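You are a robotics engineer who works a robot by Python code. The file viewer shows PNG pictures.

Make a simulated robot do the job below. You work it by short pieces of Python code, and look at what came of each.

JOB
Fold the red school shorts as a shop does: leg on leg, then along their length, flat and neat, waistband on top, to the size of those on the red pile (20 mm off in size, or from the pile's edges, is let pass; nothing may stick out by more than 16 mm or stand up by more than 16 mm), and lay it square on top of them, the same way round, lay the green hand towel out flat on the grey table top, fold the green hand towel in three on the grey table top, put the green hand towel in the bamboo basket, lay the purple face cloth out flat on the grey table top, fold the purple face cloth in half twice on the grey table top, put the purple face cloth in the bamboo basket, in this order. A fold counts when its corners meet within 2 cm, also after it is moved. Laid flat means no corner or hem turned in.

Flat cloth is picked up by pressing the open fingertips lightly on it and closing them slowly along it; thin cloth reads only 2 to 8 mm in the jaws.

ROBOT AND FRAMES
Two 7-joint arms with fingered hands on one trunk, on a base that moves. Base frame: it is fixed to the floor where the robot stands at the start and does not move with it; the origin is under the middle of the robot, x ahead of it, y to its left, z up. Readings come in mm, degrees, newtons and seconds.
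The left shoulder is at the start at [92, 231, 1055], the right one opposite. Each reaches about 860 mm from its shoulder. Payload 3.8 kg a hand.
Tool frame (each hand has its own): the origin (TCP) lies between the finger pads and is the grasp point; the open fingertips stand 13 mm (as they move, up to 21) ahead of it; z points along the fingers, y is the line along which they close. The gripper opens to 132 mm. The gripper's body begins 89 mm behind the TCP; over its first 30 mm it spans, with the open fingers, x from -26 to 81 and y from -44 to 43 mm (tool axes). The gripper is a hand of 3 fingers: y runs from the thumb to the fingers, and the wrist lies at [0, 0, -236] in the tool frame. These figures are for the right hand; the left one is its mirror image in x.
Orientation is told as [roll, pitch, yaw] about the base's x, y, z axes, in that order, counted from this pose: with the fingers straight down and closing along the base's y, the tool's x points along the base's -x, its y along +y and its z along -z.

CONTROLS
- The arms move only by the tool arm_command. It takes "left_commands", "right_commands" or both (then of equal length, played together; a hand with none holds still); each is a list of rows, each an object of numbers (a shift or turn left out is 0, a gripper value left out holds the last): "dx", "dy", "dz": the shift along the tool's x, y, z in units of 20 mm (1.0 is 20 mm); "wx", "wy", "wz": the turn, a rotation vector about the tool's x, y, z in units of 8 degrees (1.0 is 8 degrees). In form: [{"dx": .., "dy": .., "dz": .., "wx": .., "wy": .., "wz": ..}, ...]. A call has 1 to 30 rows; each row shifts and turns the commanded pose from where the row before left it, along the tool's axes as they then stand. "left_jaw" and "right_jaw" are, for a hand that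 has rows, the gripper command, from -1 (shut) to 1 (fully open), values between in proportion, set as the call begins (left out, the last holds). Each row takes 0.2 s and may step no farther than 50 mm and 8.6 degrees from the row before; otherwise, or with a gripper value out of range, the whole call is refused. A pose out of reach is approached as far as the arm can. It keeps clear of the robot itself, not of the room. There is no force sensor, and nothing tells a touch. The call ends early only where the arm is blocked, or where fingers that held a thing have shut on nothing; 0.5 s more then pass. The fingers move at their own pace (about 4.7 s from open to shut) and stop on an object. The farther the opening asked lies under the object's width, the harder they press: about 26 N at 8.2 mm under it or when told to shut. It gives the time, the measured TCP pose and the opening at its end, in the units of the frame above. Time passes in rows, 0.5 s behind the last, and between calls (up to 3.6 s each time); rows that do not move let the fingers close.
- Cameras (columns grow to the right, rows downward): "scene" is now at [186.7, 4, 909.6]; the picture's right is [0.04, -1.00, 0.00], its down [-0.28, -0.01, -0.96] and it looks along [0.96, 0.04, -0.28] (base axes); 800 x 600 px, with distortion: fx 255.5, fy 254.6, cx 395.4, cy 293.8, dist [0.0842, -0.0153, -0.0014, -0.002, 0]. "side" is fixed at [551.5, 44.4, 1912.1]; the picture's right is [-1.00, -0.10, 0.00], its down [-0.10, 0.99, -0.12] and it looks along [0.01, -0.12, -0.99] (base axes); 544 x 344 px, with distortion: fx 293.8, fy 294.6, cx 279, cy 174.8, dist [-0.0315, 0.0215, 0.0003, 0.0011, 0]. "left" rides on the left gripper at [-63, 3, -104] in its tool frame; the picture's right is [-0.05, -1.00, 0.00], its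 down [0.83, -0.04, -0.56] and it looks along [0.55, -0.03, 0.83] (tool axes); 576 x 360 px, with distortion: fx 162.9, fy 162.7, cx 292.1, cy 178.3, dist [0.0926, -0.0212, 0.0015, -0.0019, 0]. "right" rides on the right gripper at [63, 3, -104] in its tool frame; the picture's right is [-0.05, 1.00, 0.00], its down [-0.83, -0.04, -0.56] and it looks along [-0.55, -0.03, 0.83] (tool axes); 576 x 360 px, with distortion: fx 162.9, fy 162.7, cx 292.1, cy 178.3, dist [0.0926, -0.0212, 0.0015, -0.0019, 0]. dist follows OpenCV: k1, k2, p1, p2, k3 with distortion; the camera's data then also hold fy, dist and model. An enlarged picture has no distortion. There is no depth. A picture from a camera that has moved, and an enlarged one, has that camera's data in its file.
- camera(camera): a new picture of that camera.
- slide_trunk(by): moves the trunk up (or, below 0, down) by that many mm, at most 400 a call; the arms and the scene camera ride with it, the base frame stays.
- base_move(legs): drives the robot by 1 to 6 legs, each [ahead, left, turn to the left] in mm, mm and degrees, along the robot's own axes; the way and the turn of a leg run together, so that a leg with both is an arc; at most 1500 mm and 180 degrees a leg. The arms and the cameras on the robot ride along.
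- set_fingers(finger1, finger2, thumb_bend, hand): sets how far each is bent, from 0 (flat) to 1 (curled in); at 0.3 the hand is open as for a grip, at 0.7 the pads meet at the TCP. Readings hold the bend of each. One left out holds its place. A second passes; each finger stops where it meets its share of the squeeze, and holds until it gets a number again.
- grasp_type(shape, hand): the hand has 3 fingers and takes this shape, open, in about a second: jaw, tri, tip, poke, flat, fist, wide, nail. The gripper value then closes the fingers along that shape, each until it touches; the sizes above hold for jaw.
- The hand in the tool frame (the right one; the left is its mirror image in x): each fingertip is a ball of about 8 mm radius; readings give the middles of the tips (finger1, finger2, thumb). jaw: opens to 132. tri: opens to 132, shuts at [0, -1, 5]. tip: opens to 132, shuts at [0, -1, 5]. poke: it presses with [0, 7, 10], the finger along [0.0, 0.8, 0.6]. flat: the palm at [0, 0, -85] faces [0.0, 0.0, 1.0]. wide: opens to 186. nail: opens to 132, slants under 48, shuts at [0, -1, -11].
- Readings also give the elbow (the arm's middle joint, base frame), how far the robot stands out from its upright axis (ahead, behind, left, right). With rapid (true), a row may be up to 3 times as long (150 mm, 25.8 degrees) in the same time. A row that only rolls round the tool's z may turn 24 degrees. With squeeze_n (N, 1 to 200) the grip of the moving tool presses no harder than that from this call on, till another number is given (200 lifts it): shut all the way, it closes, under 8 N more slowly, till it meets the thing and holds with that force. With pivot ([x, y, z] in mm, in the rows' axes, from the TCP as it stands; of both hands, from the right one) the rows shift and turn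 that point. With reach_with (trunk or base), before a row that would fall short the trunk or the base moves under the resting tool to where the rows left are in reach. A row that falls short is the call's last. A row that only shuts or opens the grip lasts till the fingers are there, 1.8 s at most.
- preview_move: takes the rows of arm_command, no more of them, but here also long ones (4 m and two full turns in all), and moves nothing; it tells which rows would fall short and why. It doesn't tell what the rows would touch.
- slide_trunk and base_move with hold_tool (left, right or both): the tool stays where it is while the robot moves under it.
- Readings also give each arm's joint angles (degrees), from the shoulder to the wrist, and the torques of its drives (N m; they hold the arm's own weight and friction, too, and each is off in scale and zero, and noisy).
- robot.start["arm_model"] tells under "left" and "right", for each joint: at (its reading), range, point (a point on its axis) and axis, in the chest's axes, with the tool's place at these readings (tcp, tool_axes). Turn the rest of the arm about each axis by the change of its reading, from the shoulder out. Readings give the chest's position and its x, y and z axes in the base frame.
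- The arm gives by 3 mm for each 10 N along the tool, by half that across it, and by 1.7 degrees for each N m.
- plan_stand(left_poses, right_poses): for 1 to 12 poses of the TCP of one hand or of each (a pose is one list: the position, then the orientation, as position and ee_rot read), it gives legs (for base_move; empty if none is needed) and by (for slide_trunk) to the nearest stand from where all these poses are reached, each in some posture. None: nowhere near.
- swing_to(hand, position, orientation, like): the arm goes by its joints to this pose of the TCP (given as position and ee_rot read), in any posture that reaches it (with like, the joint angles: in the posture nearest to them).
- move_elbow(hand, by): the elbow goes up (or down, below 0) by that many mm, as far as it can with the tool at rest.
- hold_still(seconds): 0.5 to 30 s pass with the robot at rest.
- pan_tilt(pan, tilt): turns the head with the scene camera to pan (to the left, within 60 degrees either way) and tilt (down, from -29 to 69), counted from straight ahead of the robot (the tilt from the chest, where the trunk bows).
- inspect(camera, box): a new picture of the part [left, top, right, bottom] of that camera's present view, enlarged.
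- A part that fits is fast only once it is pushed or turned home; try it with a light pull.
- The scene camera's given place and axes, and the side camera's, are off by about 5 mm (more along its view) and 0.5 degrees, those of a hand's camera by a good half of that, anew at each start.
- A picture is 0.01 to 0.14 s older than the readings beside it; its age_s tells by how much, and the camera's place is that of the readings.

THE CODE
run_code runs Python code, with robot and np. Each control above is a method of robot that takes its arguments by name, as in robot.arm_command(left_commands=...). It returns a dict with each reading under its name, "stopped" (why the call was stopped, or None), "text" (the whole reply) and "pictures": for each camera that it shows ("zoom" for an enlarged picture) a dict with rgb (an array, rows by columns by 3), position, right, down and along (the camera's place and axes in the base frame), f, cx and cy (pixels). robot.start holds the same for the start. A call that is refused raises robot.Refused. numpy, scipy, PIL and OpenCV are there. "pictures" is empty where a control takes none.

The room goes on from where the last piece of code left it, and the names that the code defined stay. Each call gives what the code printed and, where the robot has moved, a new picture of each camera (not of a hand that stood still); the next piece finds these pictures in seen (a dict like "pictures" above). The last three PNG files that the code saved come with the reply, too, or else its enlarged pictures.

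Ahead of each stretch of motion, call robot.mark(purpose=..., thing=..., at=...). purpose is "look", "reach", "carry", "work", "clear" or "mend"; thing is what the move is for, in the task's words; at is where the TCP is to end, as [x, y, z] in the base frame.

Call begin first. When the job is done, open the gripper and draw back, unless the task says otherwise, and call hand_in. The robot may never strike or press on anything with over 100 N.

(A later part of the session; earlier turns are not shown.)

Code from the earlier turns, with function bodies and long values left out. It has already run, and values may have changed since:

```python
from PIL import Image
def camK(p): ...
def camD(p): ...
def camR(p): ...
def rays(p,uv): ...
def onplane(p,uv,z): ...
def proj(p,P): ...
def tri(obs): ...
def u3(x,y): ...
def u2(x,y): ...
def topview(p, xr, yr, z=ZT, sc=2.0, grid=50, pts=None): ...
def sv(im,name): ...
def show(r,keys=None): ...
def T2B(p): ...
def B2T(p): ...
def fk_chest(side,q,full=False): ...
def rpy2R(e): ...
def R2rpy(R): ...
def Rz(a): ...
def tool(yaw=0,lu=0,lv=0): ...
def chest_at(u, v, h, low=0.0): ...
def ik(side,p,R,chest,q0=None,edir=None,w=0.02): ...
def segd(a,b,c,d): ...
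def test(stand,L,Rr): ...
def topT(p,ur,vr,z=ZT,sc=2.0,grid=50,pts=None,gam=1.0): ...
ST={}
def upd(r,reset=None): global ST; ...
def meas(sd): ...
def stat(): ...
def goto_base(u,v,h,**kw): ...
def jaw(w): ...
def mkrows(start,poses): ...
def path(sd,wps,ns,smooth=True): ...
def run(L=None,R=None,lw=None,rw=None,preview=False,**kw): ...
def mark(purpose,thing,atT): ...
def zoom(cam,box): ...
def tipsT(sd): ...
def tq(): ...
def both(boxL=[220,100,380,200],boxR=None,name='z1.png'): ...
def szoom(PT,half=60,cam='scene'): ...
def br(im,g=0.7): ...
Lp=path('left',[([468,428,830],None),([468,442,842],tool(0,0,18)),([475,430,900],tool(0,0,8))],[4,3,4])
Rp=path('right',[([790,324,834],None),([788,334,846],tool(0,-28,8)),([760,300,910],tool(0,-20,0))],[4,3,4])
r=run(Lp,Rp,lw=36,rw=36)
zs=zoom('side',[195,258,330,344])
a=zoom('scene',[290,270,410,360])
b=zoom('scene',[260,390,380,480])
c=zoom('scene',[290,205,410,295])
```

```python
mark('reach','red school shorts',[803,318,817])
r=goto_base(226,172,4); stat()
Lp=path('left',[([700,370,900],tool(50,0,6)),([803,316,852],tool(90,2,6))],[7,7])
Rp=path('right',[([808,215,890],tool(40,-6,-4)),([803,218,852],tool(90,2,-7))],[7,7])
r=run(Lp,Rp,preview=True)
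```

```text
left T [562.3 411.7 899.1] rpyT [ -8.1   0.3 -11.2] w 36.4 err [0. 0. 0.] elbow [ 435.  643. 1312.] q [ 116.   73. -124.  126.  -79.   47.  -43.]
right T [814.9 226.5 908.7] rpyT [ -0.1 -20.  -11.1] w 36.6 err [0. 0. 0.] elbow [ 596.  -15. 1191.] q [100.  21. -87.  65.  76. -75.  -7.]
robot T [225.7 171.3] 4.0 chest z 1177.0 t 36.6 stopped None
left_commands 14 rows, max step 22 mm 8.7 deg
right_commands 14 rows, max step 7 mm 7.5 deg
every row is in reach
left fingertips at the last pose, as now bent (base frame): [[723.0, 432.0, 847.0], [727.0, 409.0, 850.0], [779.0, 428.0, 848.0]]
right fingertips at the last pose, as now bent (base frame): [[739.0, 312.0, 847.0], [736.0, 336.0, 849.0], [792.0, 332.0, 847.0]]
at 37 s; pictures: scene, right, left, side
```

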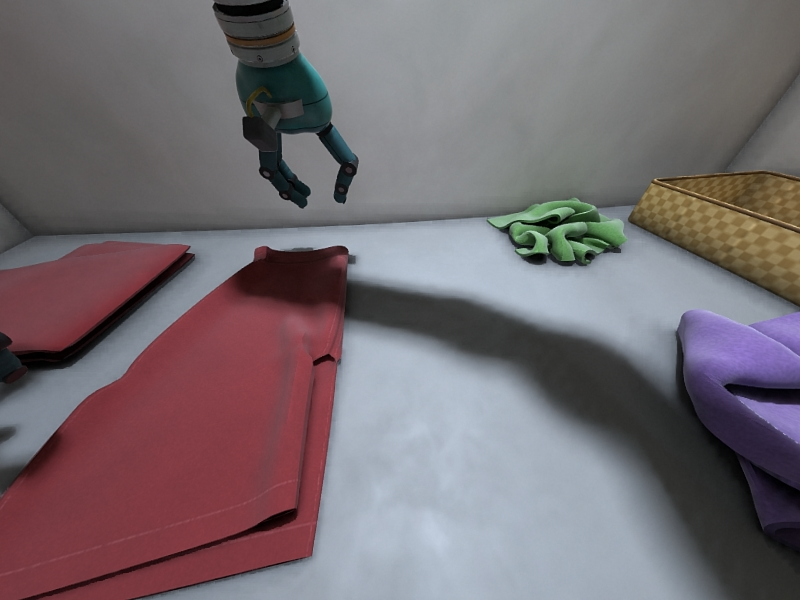

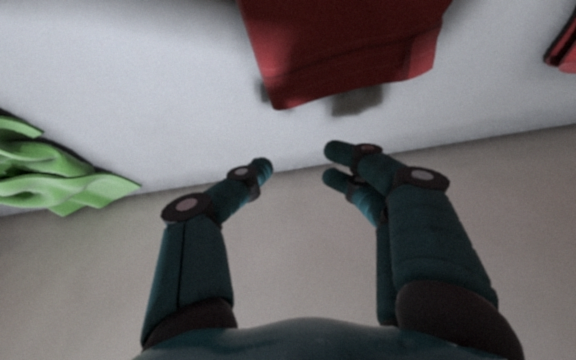

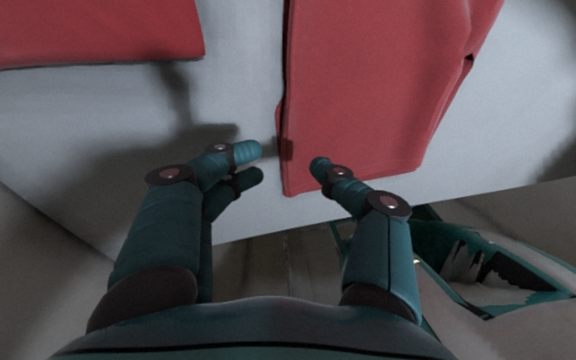

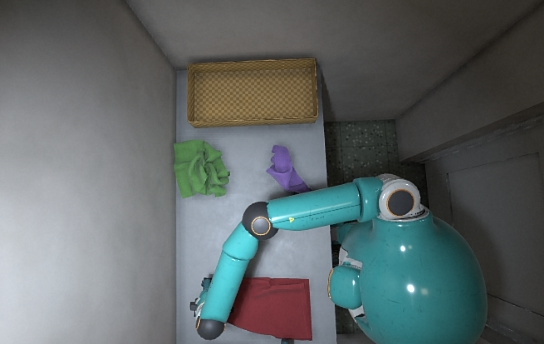

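```python
Lp=path('left',[([700,370,900],tool(45,0,6)),([801,316,850],tool(90,2,6))],[7,7])
Rp=path('right',[([808,215,890],tool(40,-6,-4)),([801,218,850],tool(90,2,-7))],[7,7])
r=run(Lp,Rp,lw=46,rw=46); stat()
zl=zoom('left',[170,40,430,220]); zr=zoom('right',[170,40,430,220])
a=topT(zl,(740,880),(240,380),z=808,sc=4,grid=20,pts=tipsT('left'),gam=.7)
b=topT(zr,(740,880),(160,300),z=808,sc=4,grid=20,pts=tipsT('right'),gam=.7)
sv(np.hstack([a,b]),'t1.png')
sv(br(np.hstack([zl['rgb'],zr['rgb']])),'z1.png')
zs=zoom('side',[180,258,270,344]); sv(topT(zs,(720,880),(150,380),z=808,sc=4,grid=20,gam=.8,pts=np.r_[tipsT('left'),tipsT('right')]),'t2.png')
```

```text
left T [800.9 315.8 851.3] rpyT [ 1.7  6.2 90.3] w 45.7 err [-0.1 -0.2  1.3] elbow [ 563.  454. 1215.] q [ 104.   29. -118.   54.  -47.   60.   26.]
right T [800.2 218.1 850.9] rpyT [ 1.8 -6.9 90. ] w 45.4 err [-0.8  0.1  0.9] elbow [ 591.   -9. 1137.] q [  90.   17.  -78.   43.   94.  -76. -133.]
robot T [225.9 171.4] 3.9 chest z 1176.9 t 39.9 stopped None
at 40 s; pictures: scene, right, left, side, t1.png, z1.png, t2.png
```

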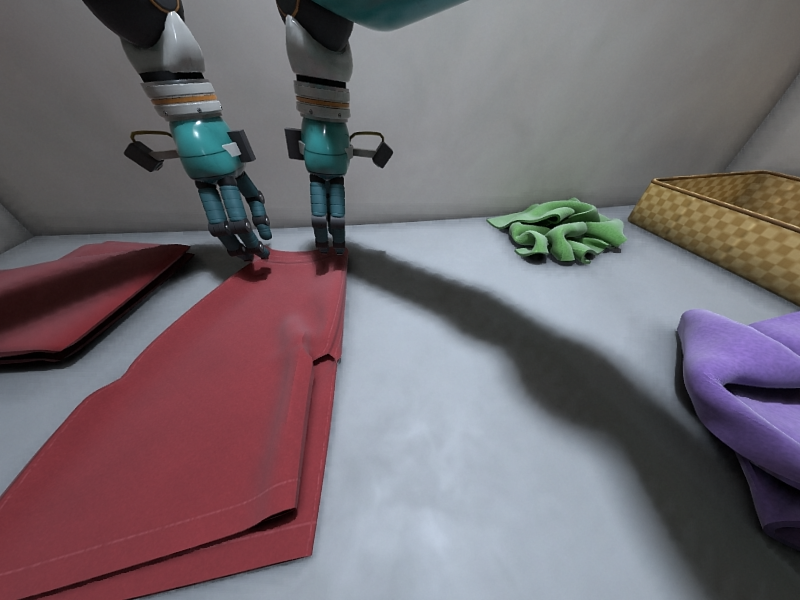

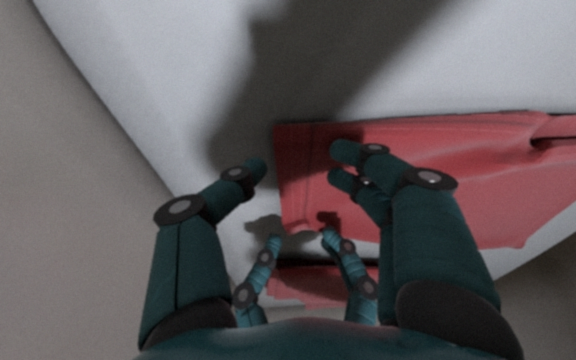

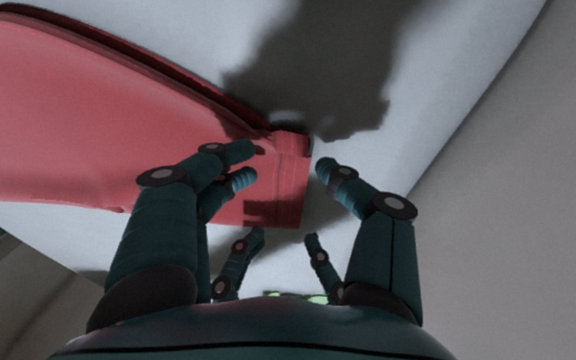

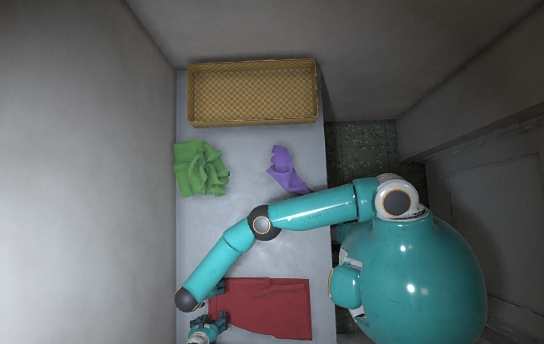

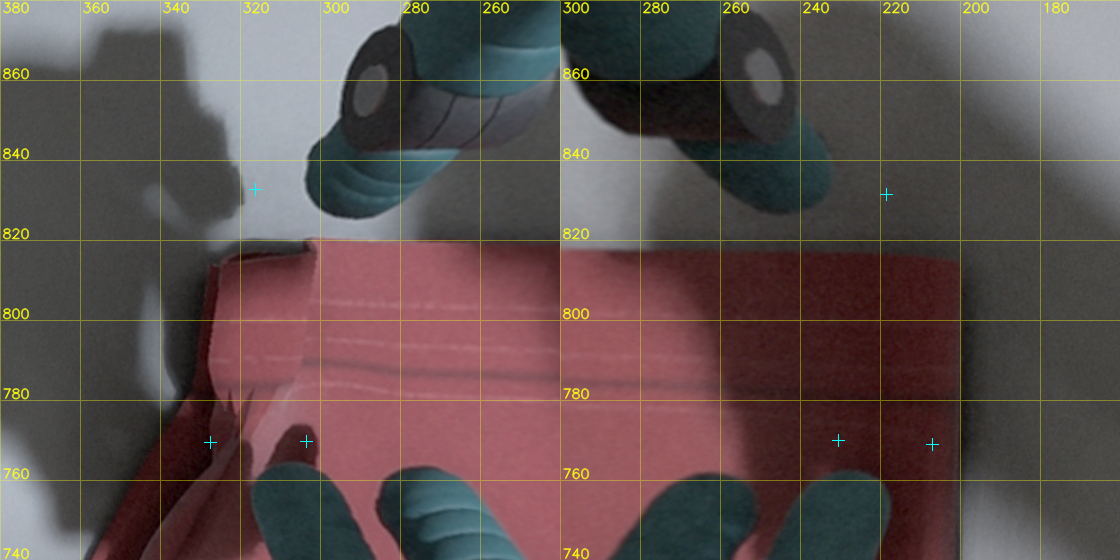

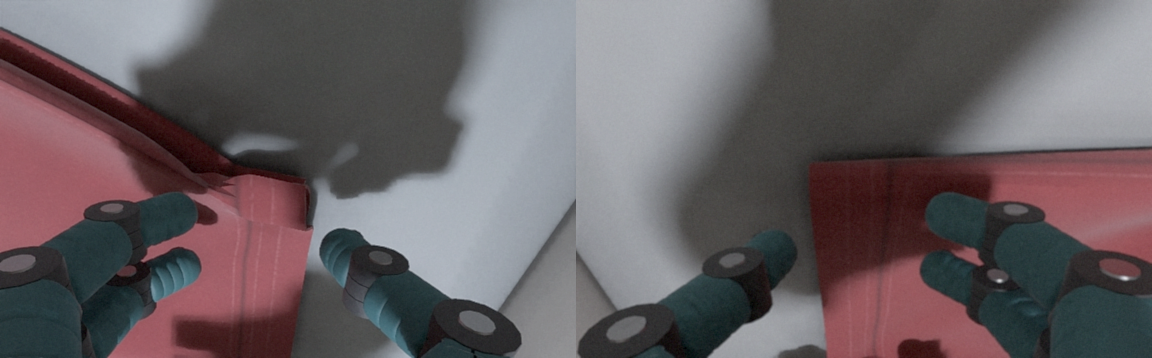

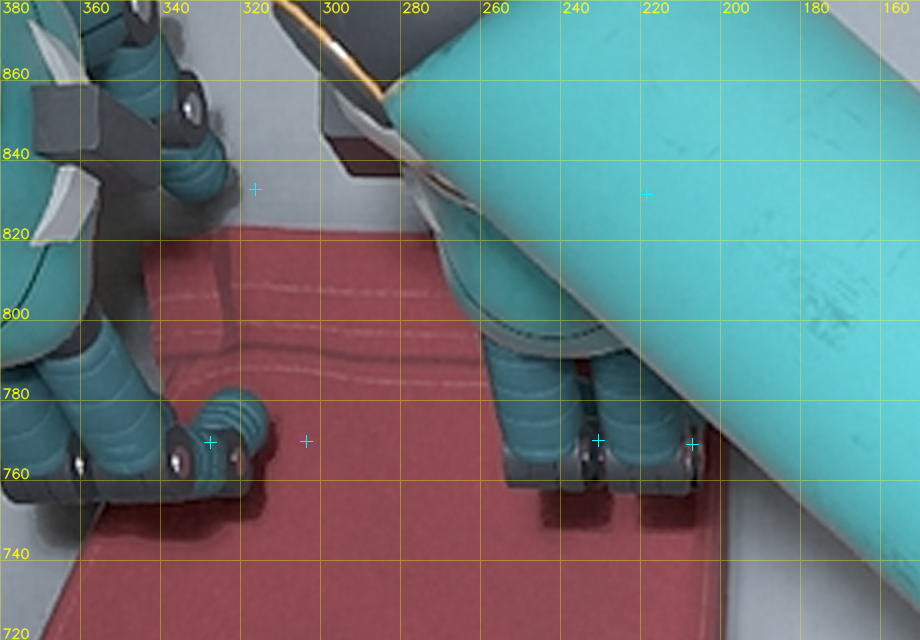

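```python
a=zoom('left',[235,105,331,165]); b=zoom('right',[255,195,351,255])
im=br(np.hstack([a['rgb'],b['rgb']]),.6); Image.fromarray(im).resize((1728,540),Image.LANCZOS).save('z1.png')
```

```text
at 40 s; pictures: z1.png
```

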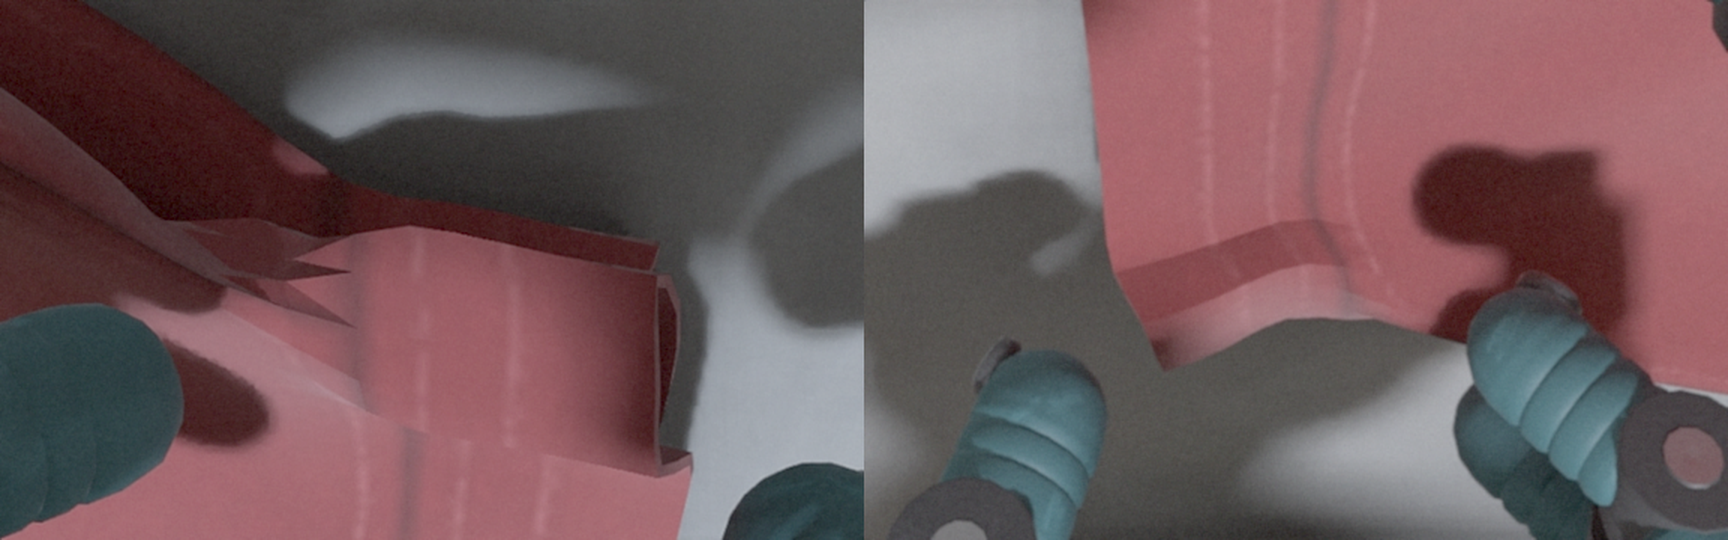

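```python
Lp=path('left',[([802,304,826],tool(90,3,7)),([802,303,817.5],None)],[3,3])
Rp=path('right',[([801,221,826],tool(90,3,-8)),([801,221,817.5],None)],[3,3])
r=run(Lp,Rp); stat(); tq()
both([200,90,400,215])
```

```text
left T [802.4 303.3 820.8] rpyT [ 3.1  6.8 90.5] w 46.2 err [0.4 0.3 3.3] elbow [ 565.  435. 1182.] q [  99.   24. -117.   46.  -46.   61.   24.]
right T [800.1 220.7 819.4] rpyT [ 3.1 -8.  89.8] w 45.4 err [-0.9 -0.3  1.9] elbow [ 582.    9. 1117.] q [  88.   13.  -77.   35.   94.  -75. -138.]
robot T [225.9 171.4] 3.9 chest z 1177.1 t 41.7 stopped None
tq [15.61, 3.89, 1.76, -2.33, -0.03, 0.09, -0.05] [16.25, 3.43, 3.53, -0.72, 0.03, 0.02, -0.1] 
 tips [[-12.3, 31.2, 4.6], [11.8, 31.0, 5.3], [-0.7, -32.0, 3.6]] [[11.2, 30.7, 4.8], [-12.4, 30.0, 4.7], [0.3, -31.3, 4.1]]
at 42 s; pictures: scene, right, left, side, z1.png
```

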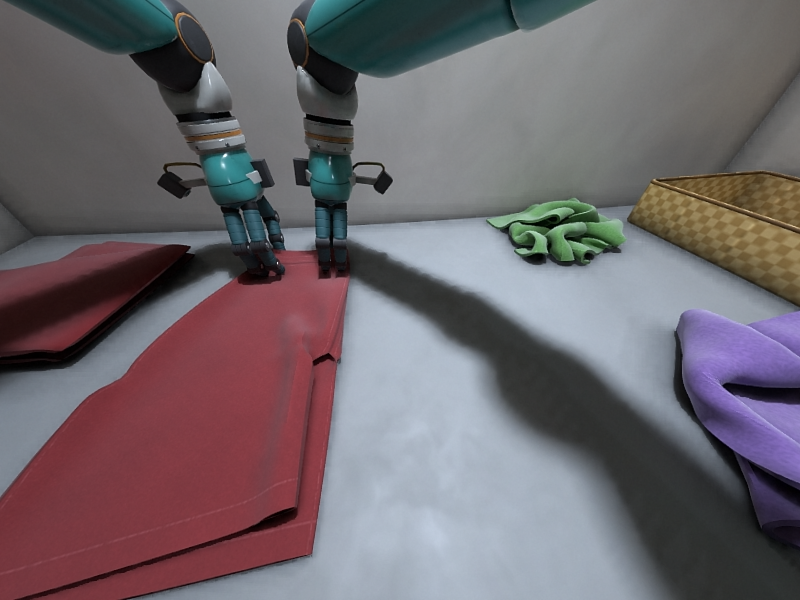

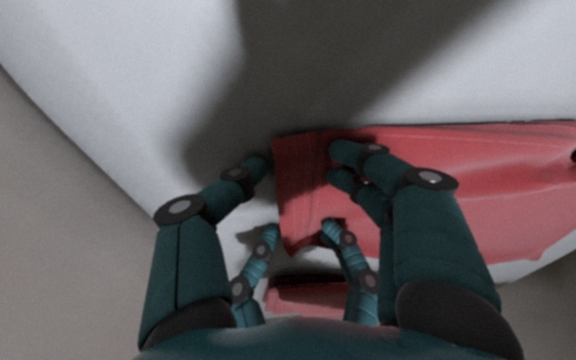

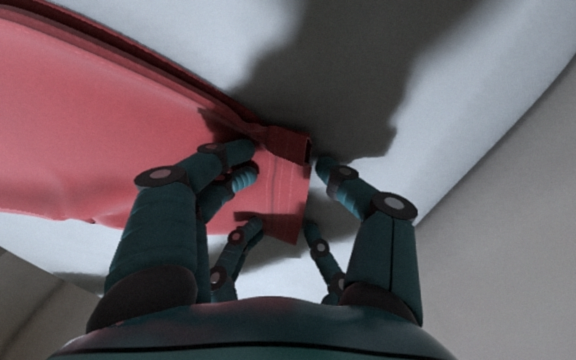

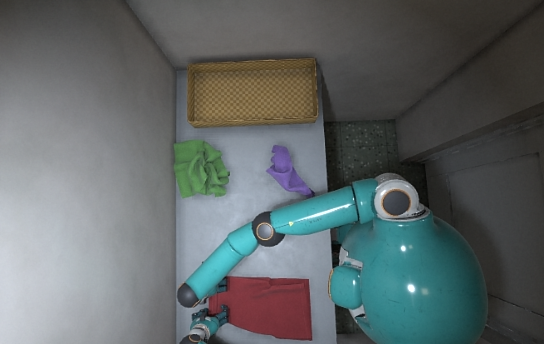

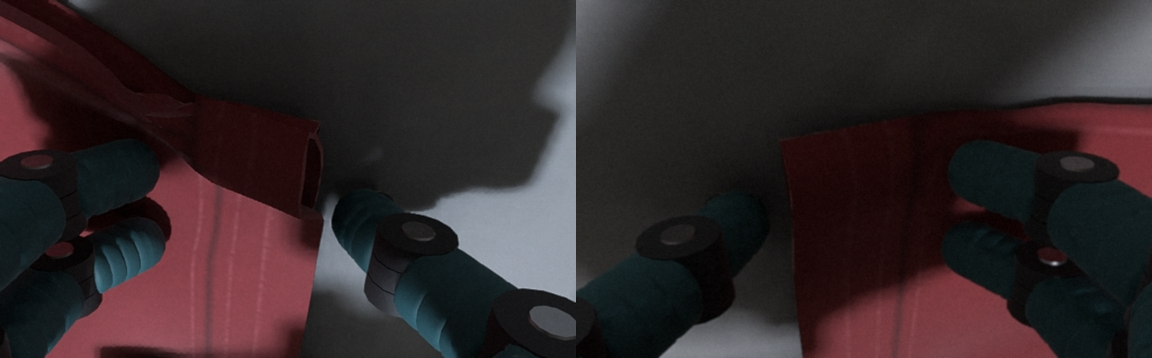

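```python
Lp=path('left',[([788,303,818.5],tool(90,6,7)),(None,None)],[8,2],smooth=False)
Rp=path('right',[([787,221,817.5],tool(90,6,-8)),(None,None)],[8,2],smooth=False)
r=run(Lp,Rp,lw=2.5,rw=2.5,squeeze_n=12); stat(); tq()
both([220,100,380,200])
```

```text
left T [786.7 302.5 823.1] rpyT [ 5.9  7.  90.5] w 0.4 err [-1.3 -0.5  4.6] elbow [ 565.  440. 1185.] q [ 100.   25. -117.   48.  -46.   63.   24.]
right T [786.3 222.  820.6] rpyT [ 5.7 -8.2 89.6] w 0.0 err [-0.7  1.   3.1] elbow [ 583.    4. 1116.] q [  88.   14.  -76.   37.   94.  -77. -137.]
robot T [225.9 171.4] 3.9 chest z 1177.0 t 44.2 stopped None
tq [15.88, 5.07, 1.4, -2.68, -0.45, -0.39, 0.01] [15.88, 4.43, 3.42, -0.63, -0.27, 0.15, -0.03] 
 tips [[-12.5, 10.5, 6.3], [12.0, 4.5, 6.6], [0.0, -14.7, 4.6]] [[11.8, 11.1, 5.0], [-12.0, 5.0, 6.3], [-0.3, -7.6, 3.6]]
at 44 s; pictures: scene, right, left, side, z1.png
```

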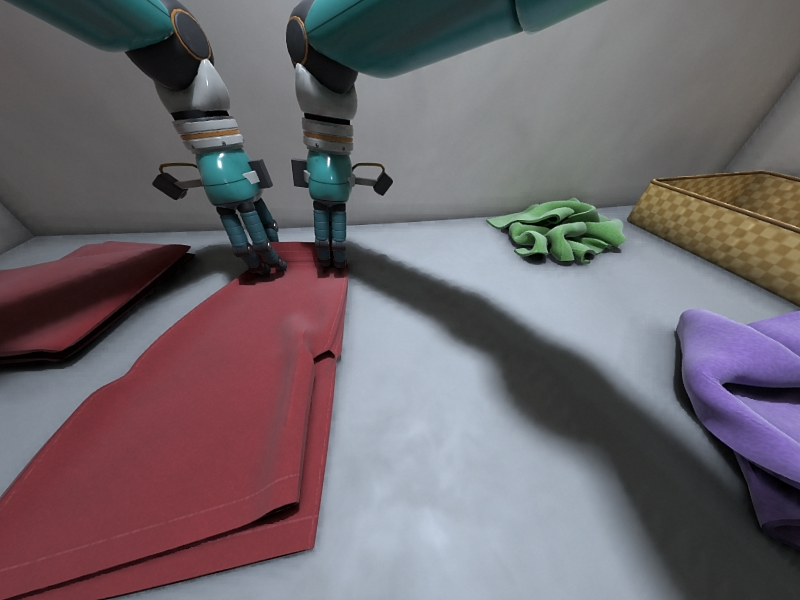

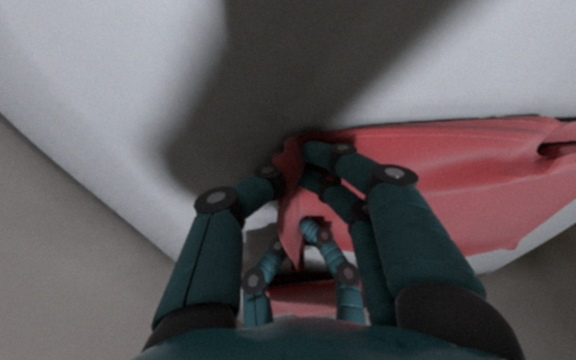

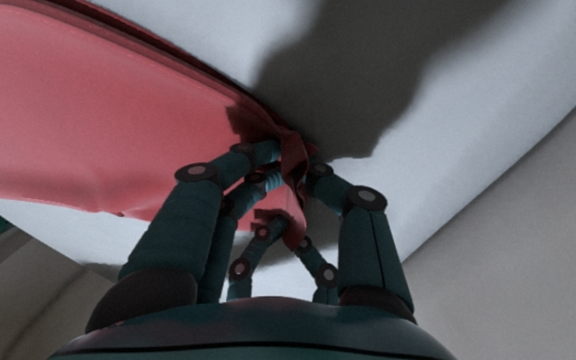

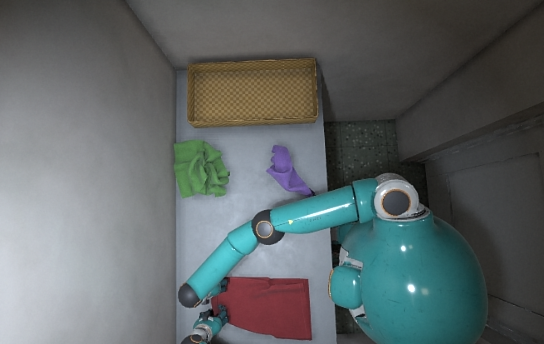

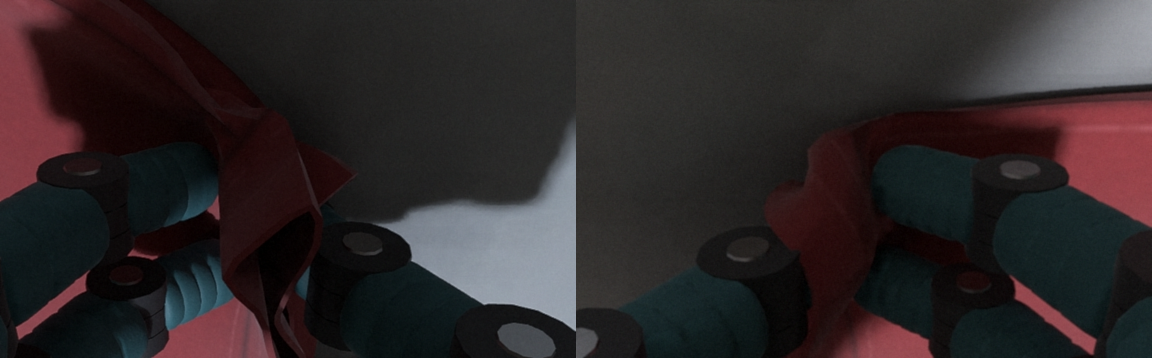

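```python
mark('work','red school shorts',[590,260,840])
def pair(wps,ns,half=41.5,ll=8,lr=-8):
    L=path('left',[([u,v+half,z],tool(90,lu,ll)) for u,v,z,lu in wps],ns)
    R=path('right',[([u,v-half,z],tool(90,lu,lr)) for u,v,z,lu in wps],ns)
    return L,R
Lp,Rp=pair([(786,262,845,3),(765,258,950,-12)],[3,5])
r=run(Lp,Rp); stat(); tq()
both([150,30,450,220])
sv(br(zoom('scene',[100,60,460,420])['rgb']),'z2.png')
```

```text
left T [763.9 299.7 950.2] rpyT [-12.1   7.9  89.3] w 1.0 err [-1.1  0.2  0.2] elbow [ 520.  489. 1343.] q [ 125.   42. -128.   90.  -56.   39.   47.]
right T [764.1 216.9 950.2] rpyT [-12.4  -8.1  90.8] w 0.0 err [-0.9  0.4  0.2] elbow [ 597.  -90. 1208.] q [  98.   35.  -80.   84.   84.  -73. -105.]
robot T [225.8 171.4] 3.9 chest z 1177.0 t 46.3 stopped None
tq [16.81, 4.65, 3.17, -3.97, -0.23, 0.29, -0.02] [18.02, 6.17, 6.6, -1.34, -0.24, -0.25, 0.05] 
 tips [[-12.1, 5.7, 4.1], [12.1, 4.1, 5.6], [0.2, -10.0, 2.4]] [[11.6, 8.7, 3.5], [-11.7, 6.2, 6.0], [-0.3, -7.6, 3.6]]
at 47 s; pictures: scene, right, left, side, z1.png, z2.png
```

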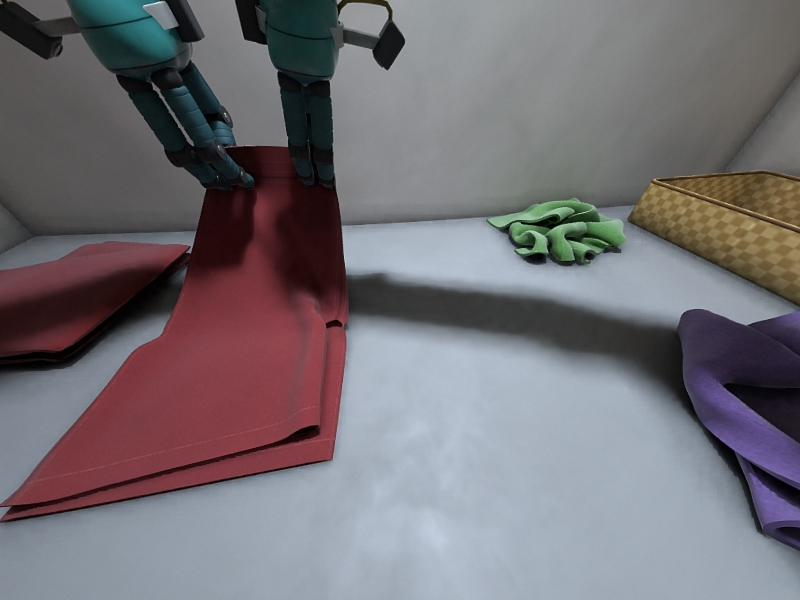

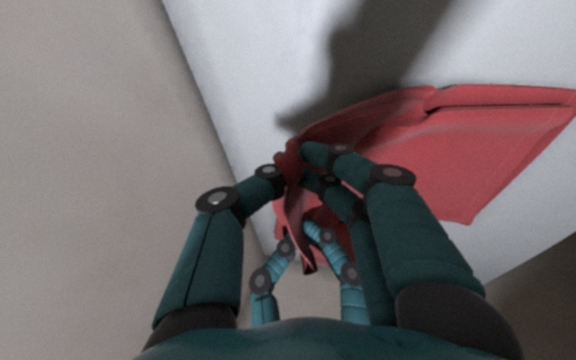

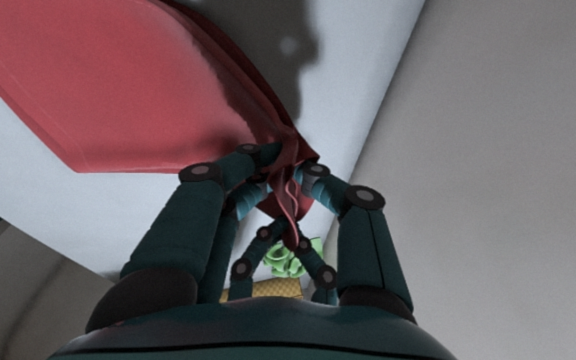

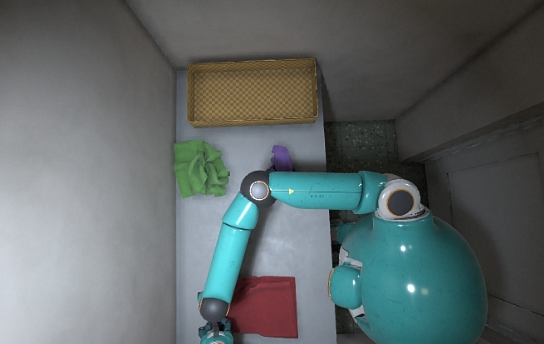

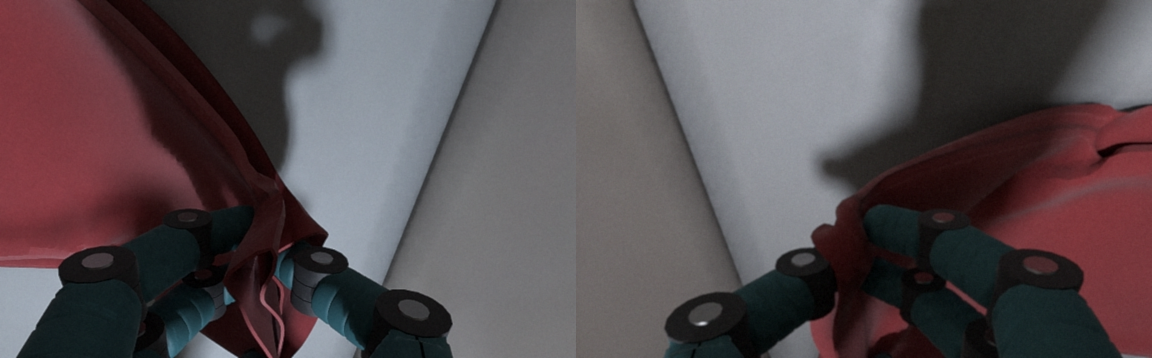

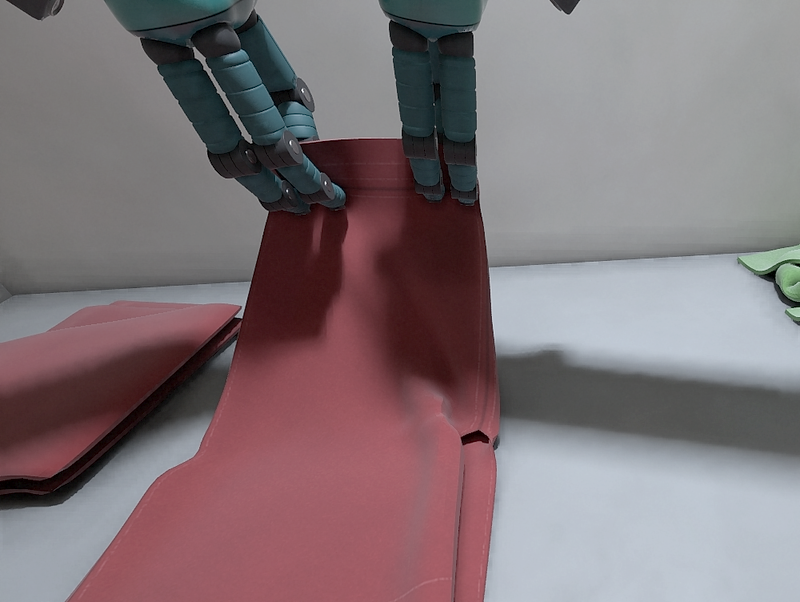

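```python
Lp,Rp=pair([(720,245,1065,-26),(660,230,1165,-38)],[5,6])
r=run(Lp,Rp,preview=True)
if 'every row is in reach' in r['text']:
    r=run(Lp,Rp); stat(); print(ST['stands out'])
    both([150,0,450,190])
    sv(br(zoom('scene',[120,0,520,400])['rgb']),'z2.png')
```

```text
left_commands 11 rows, max step 27 mm 2.8 deg
right_commands 11 rows, max step 27 mm 2.8 deg
every row is in reach
left fingertips at the last pose, as now bent (base frame): [[611.0, 371.0, 1157.0], [616.0, 348.0, 1160.0], [624.0, 362.0, 1169.0]]
right fingertips at the last pose, as now bent (base frame): [[624.0, 267.0, 1155.0], [623.0, 291.0, 1158.0], [635.0, 280.0, 1167.0]]
left T [ 657.6  271.6 1165.4] rpyT [-38.2   7.5  87.4] w 1.0 err [-2.4  0.1  0.4] elbow [ 390.  557. 1449.] q [ 153.   63. -115.  127.  -89.   51.   91.]
right T [ 658.9  188.  1164.8] rpyT [-38.1  -7.4  92.8] w 0.0 err [-1.1 -0.5 -0.2] elbow [ 550. -140. 1347.] q [120.  50. -72. 121.  81. -88. -77.]
robot T [225.8 171.4] 3.9 chest z 1176.7 t 49.3 stopped None
[470.0, 280.0, 440.0, 390.0]
at 51 s; pictures: scene, right, left, side, z1.png, z2.png
```

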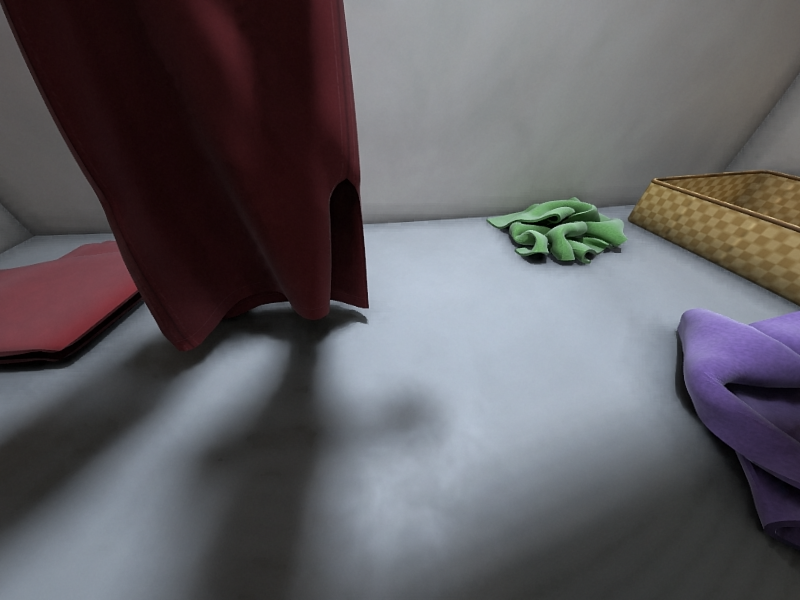

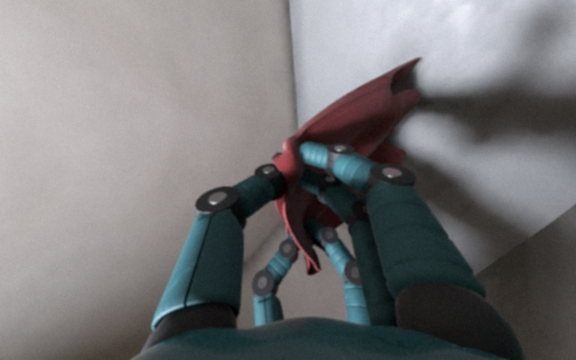

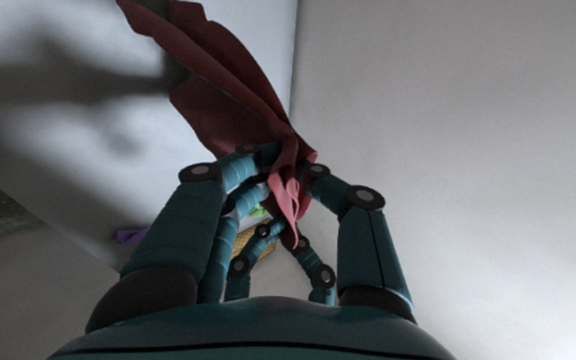

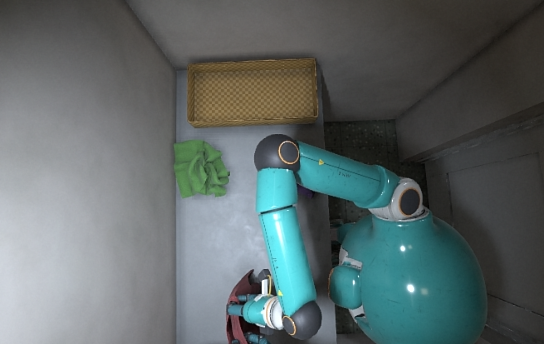

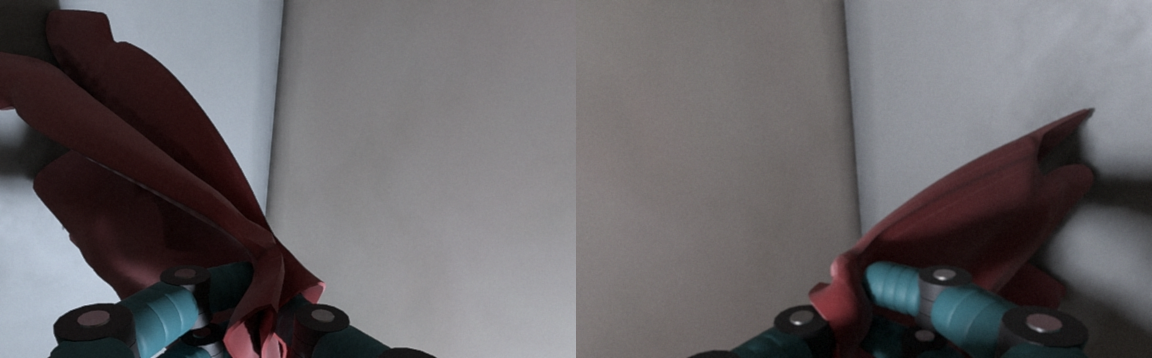

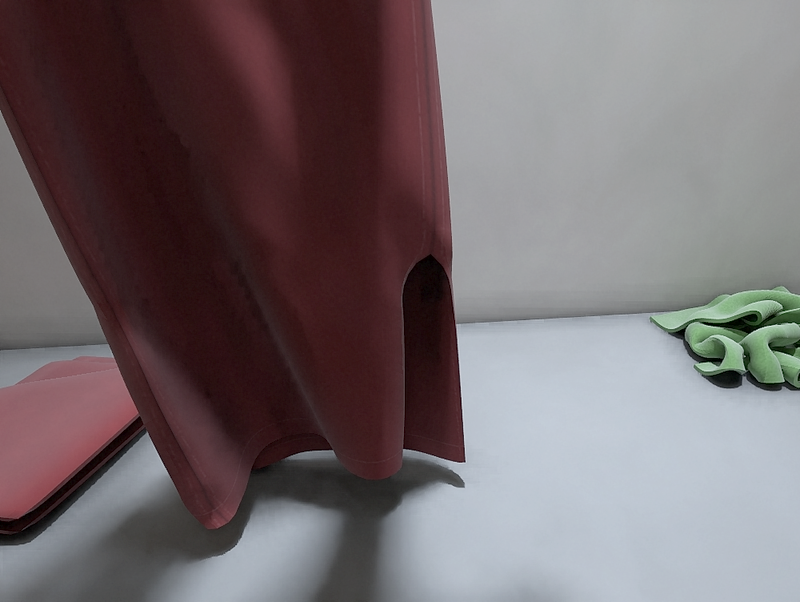

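```python
Za_=zoom('scene',[140,200,400,380]); sv(br(Za_['rgb'],.5),'z1.png')
Zb_=zoom('right',[320,40,460,190]); Zc_=zoom('left',[100,0,300,170])
im=br(np.hstack([Zc_['rgb'],Zb_['rgb']]),.5); Image.fromarray(im).resize((1728,540),Image.LANCZOS).save('z2.png')
zs=zoom('side',[205,258,305,344]); sv(topT(zs,(540,800),(120,440),z=815,sc=3,grid=20,gam=.7),'t2.png')
```

```text
at 54 s; pictures: z1.png, z2.png, t2.png
```

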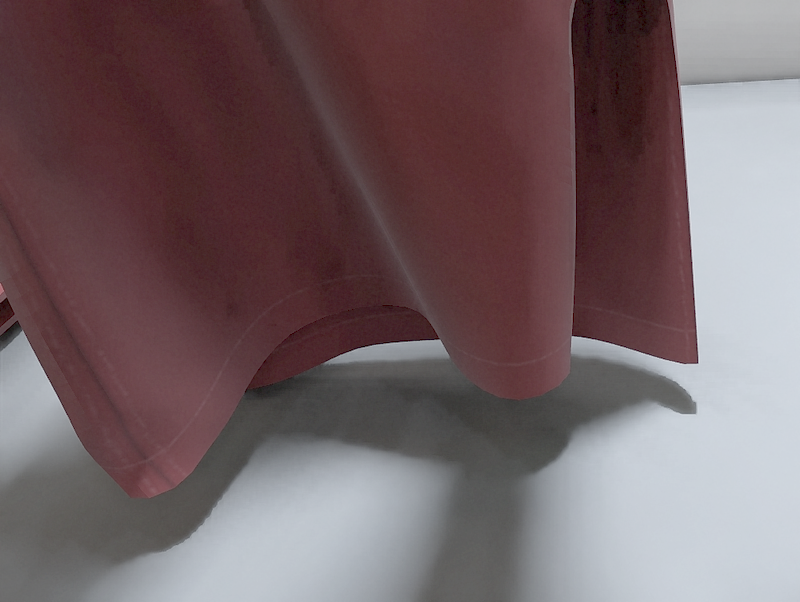

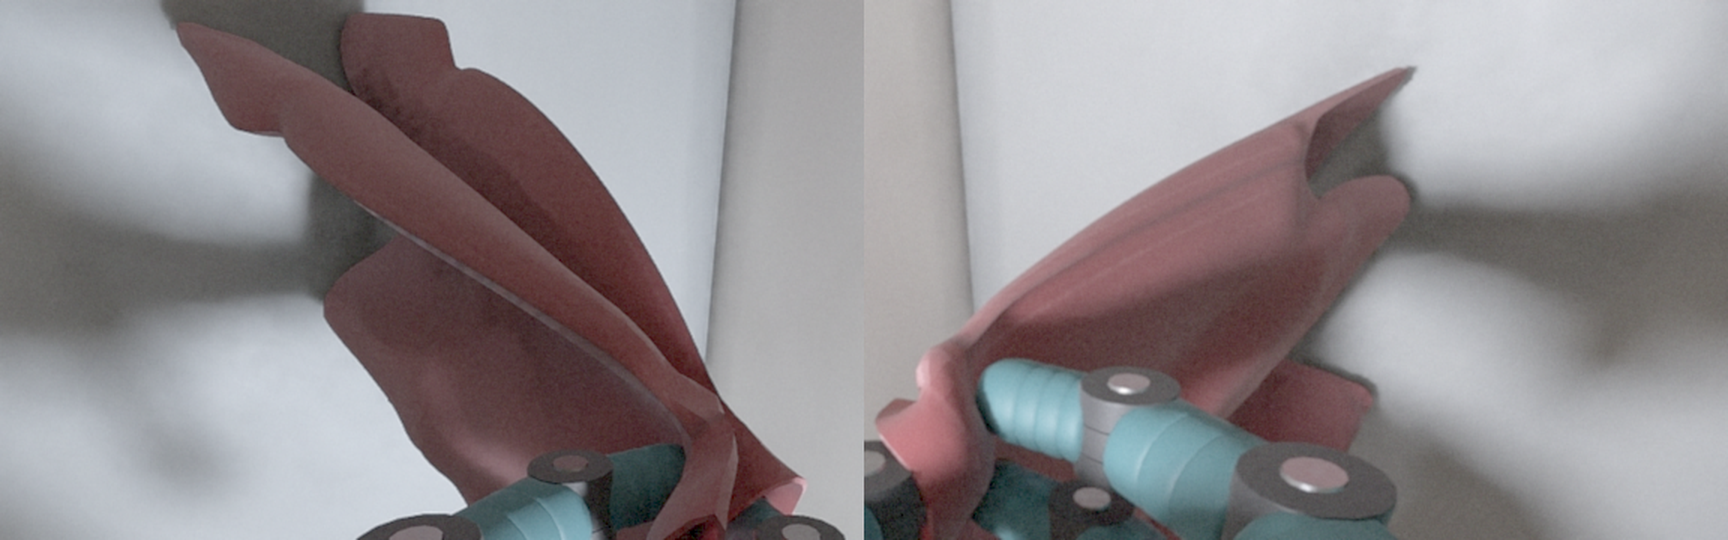

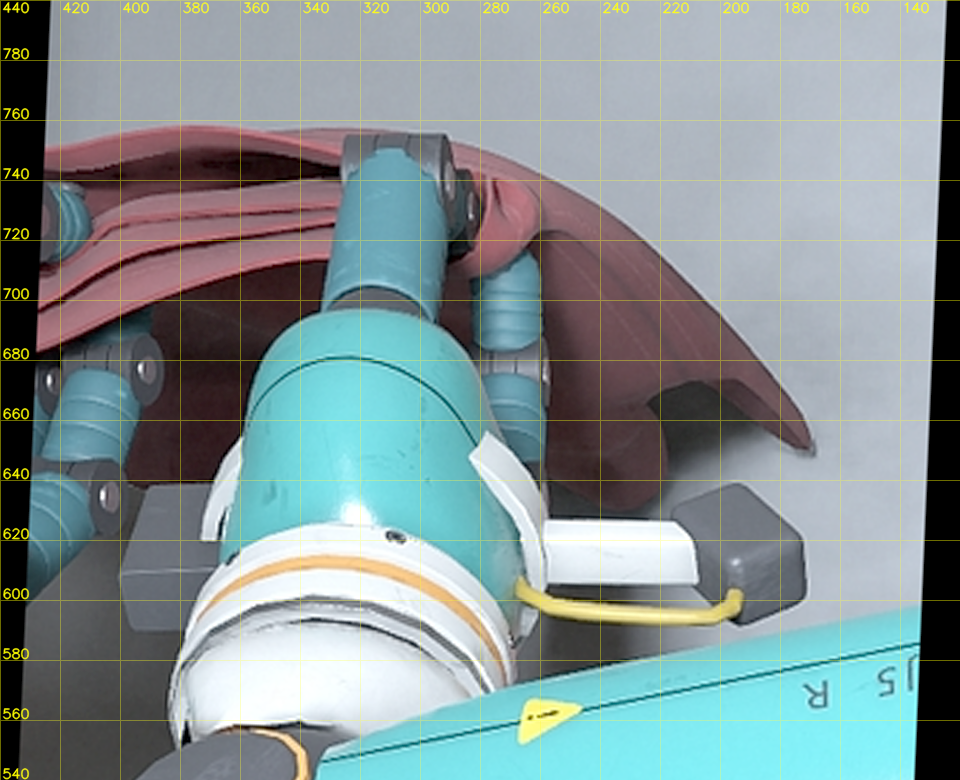

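```python
Lp,Rp=pair([(630,228,1162,-40),(665,226,1132,-36),(730,226,1075,-28),(800,226,985,-22)],[2,3,4,5])
r=run(Lp,Rp,preview=True)
if 'every row is in reach' in r['text']:
    r=run(Lp,Rp); stat(); print(ST['stands out'])
    both([150,0,560,255])
    sv(br(zoom('scene',[120,130,440,370])['rgb'],.6),'z2.png')
    zs=zoom('side',[195,250,305,344]); sv(topT(zs,(560,860),(120,440),z=806,sc=3,grid=20,gam=.7),'t2.png')
```

```text
left_commands 14 rows, max step 24 mm 2.0 deg
right_commands 14 rows, max step 24 mm 2.0 deg
every row is in reach
left fingertips at the last pose, as now bent (base frame): [[749.0, 387.0, 978.0], [754.0, 363.0, 981.0], [764.0, 377.0, 987.0]]
right fingertips at the last pose, as now bent (base frame): [[761.0, 282.0, 977.0], [762.0, 306.0, 980.0], [775.0, 295.0, 985.0]]
left T [799.1 267.2 986.2] rpyT [-22.4   7.9  88.2] w 1.0 err [-0.9 -0.3  1.2] elbow [ 526.  505. 1321.] q [ 119.   44. -112.   90.  -80.   45.   64.]
right T [800.  184.7 985.5] rpyT [-22.2  -7.8  91.4] w 0.0 err [-0.   0.2  0.5] elbow [ 591. -119. 1230.] q [ 100.   41.  -81.   88.   78.  -70. -104.]
robot T [225.9 171.4] 3.9 chest z 1177.3 t 56.8 stopped None
[620.0, 280.0, 380.0, 390.0]
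at 57 s; pictures: scene, right, left, side, z1.png, z2.png, t2.png
```

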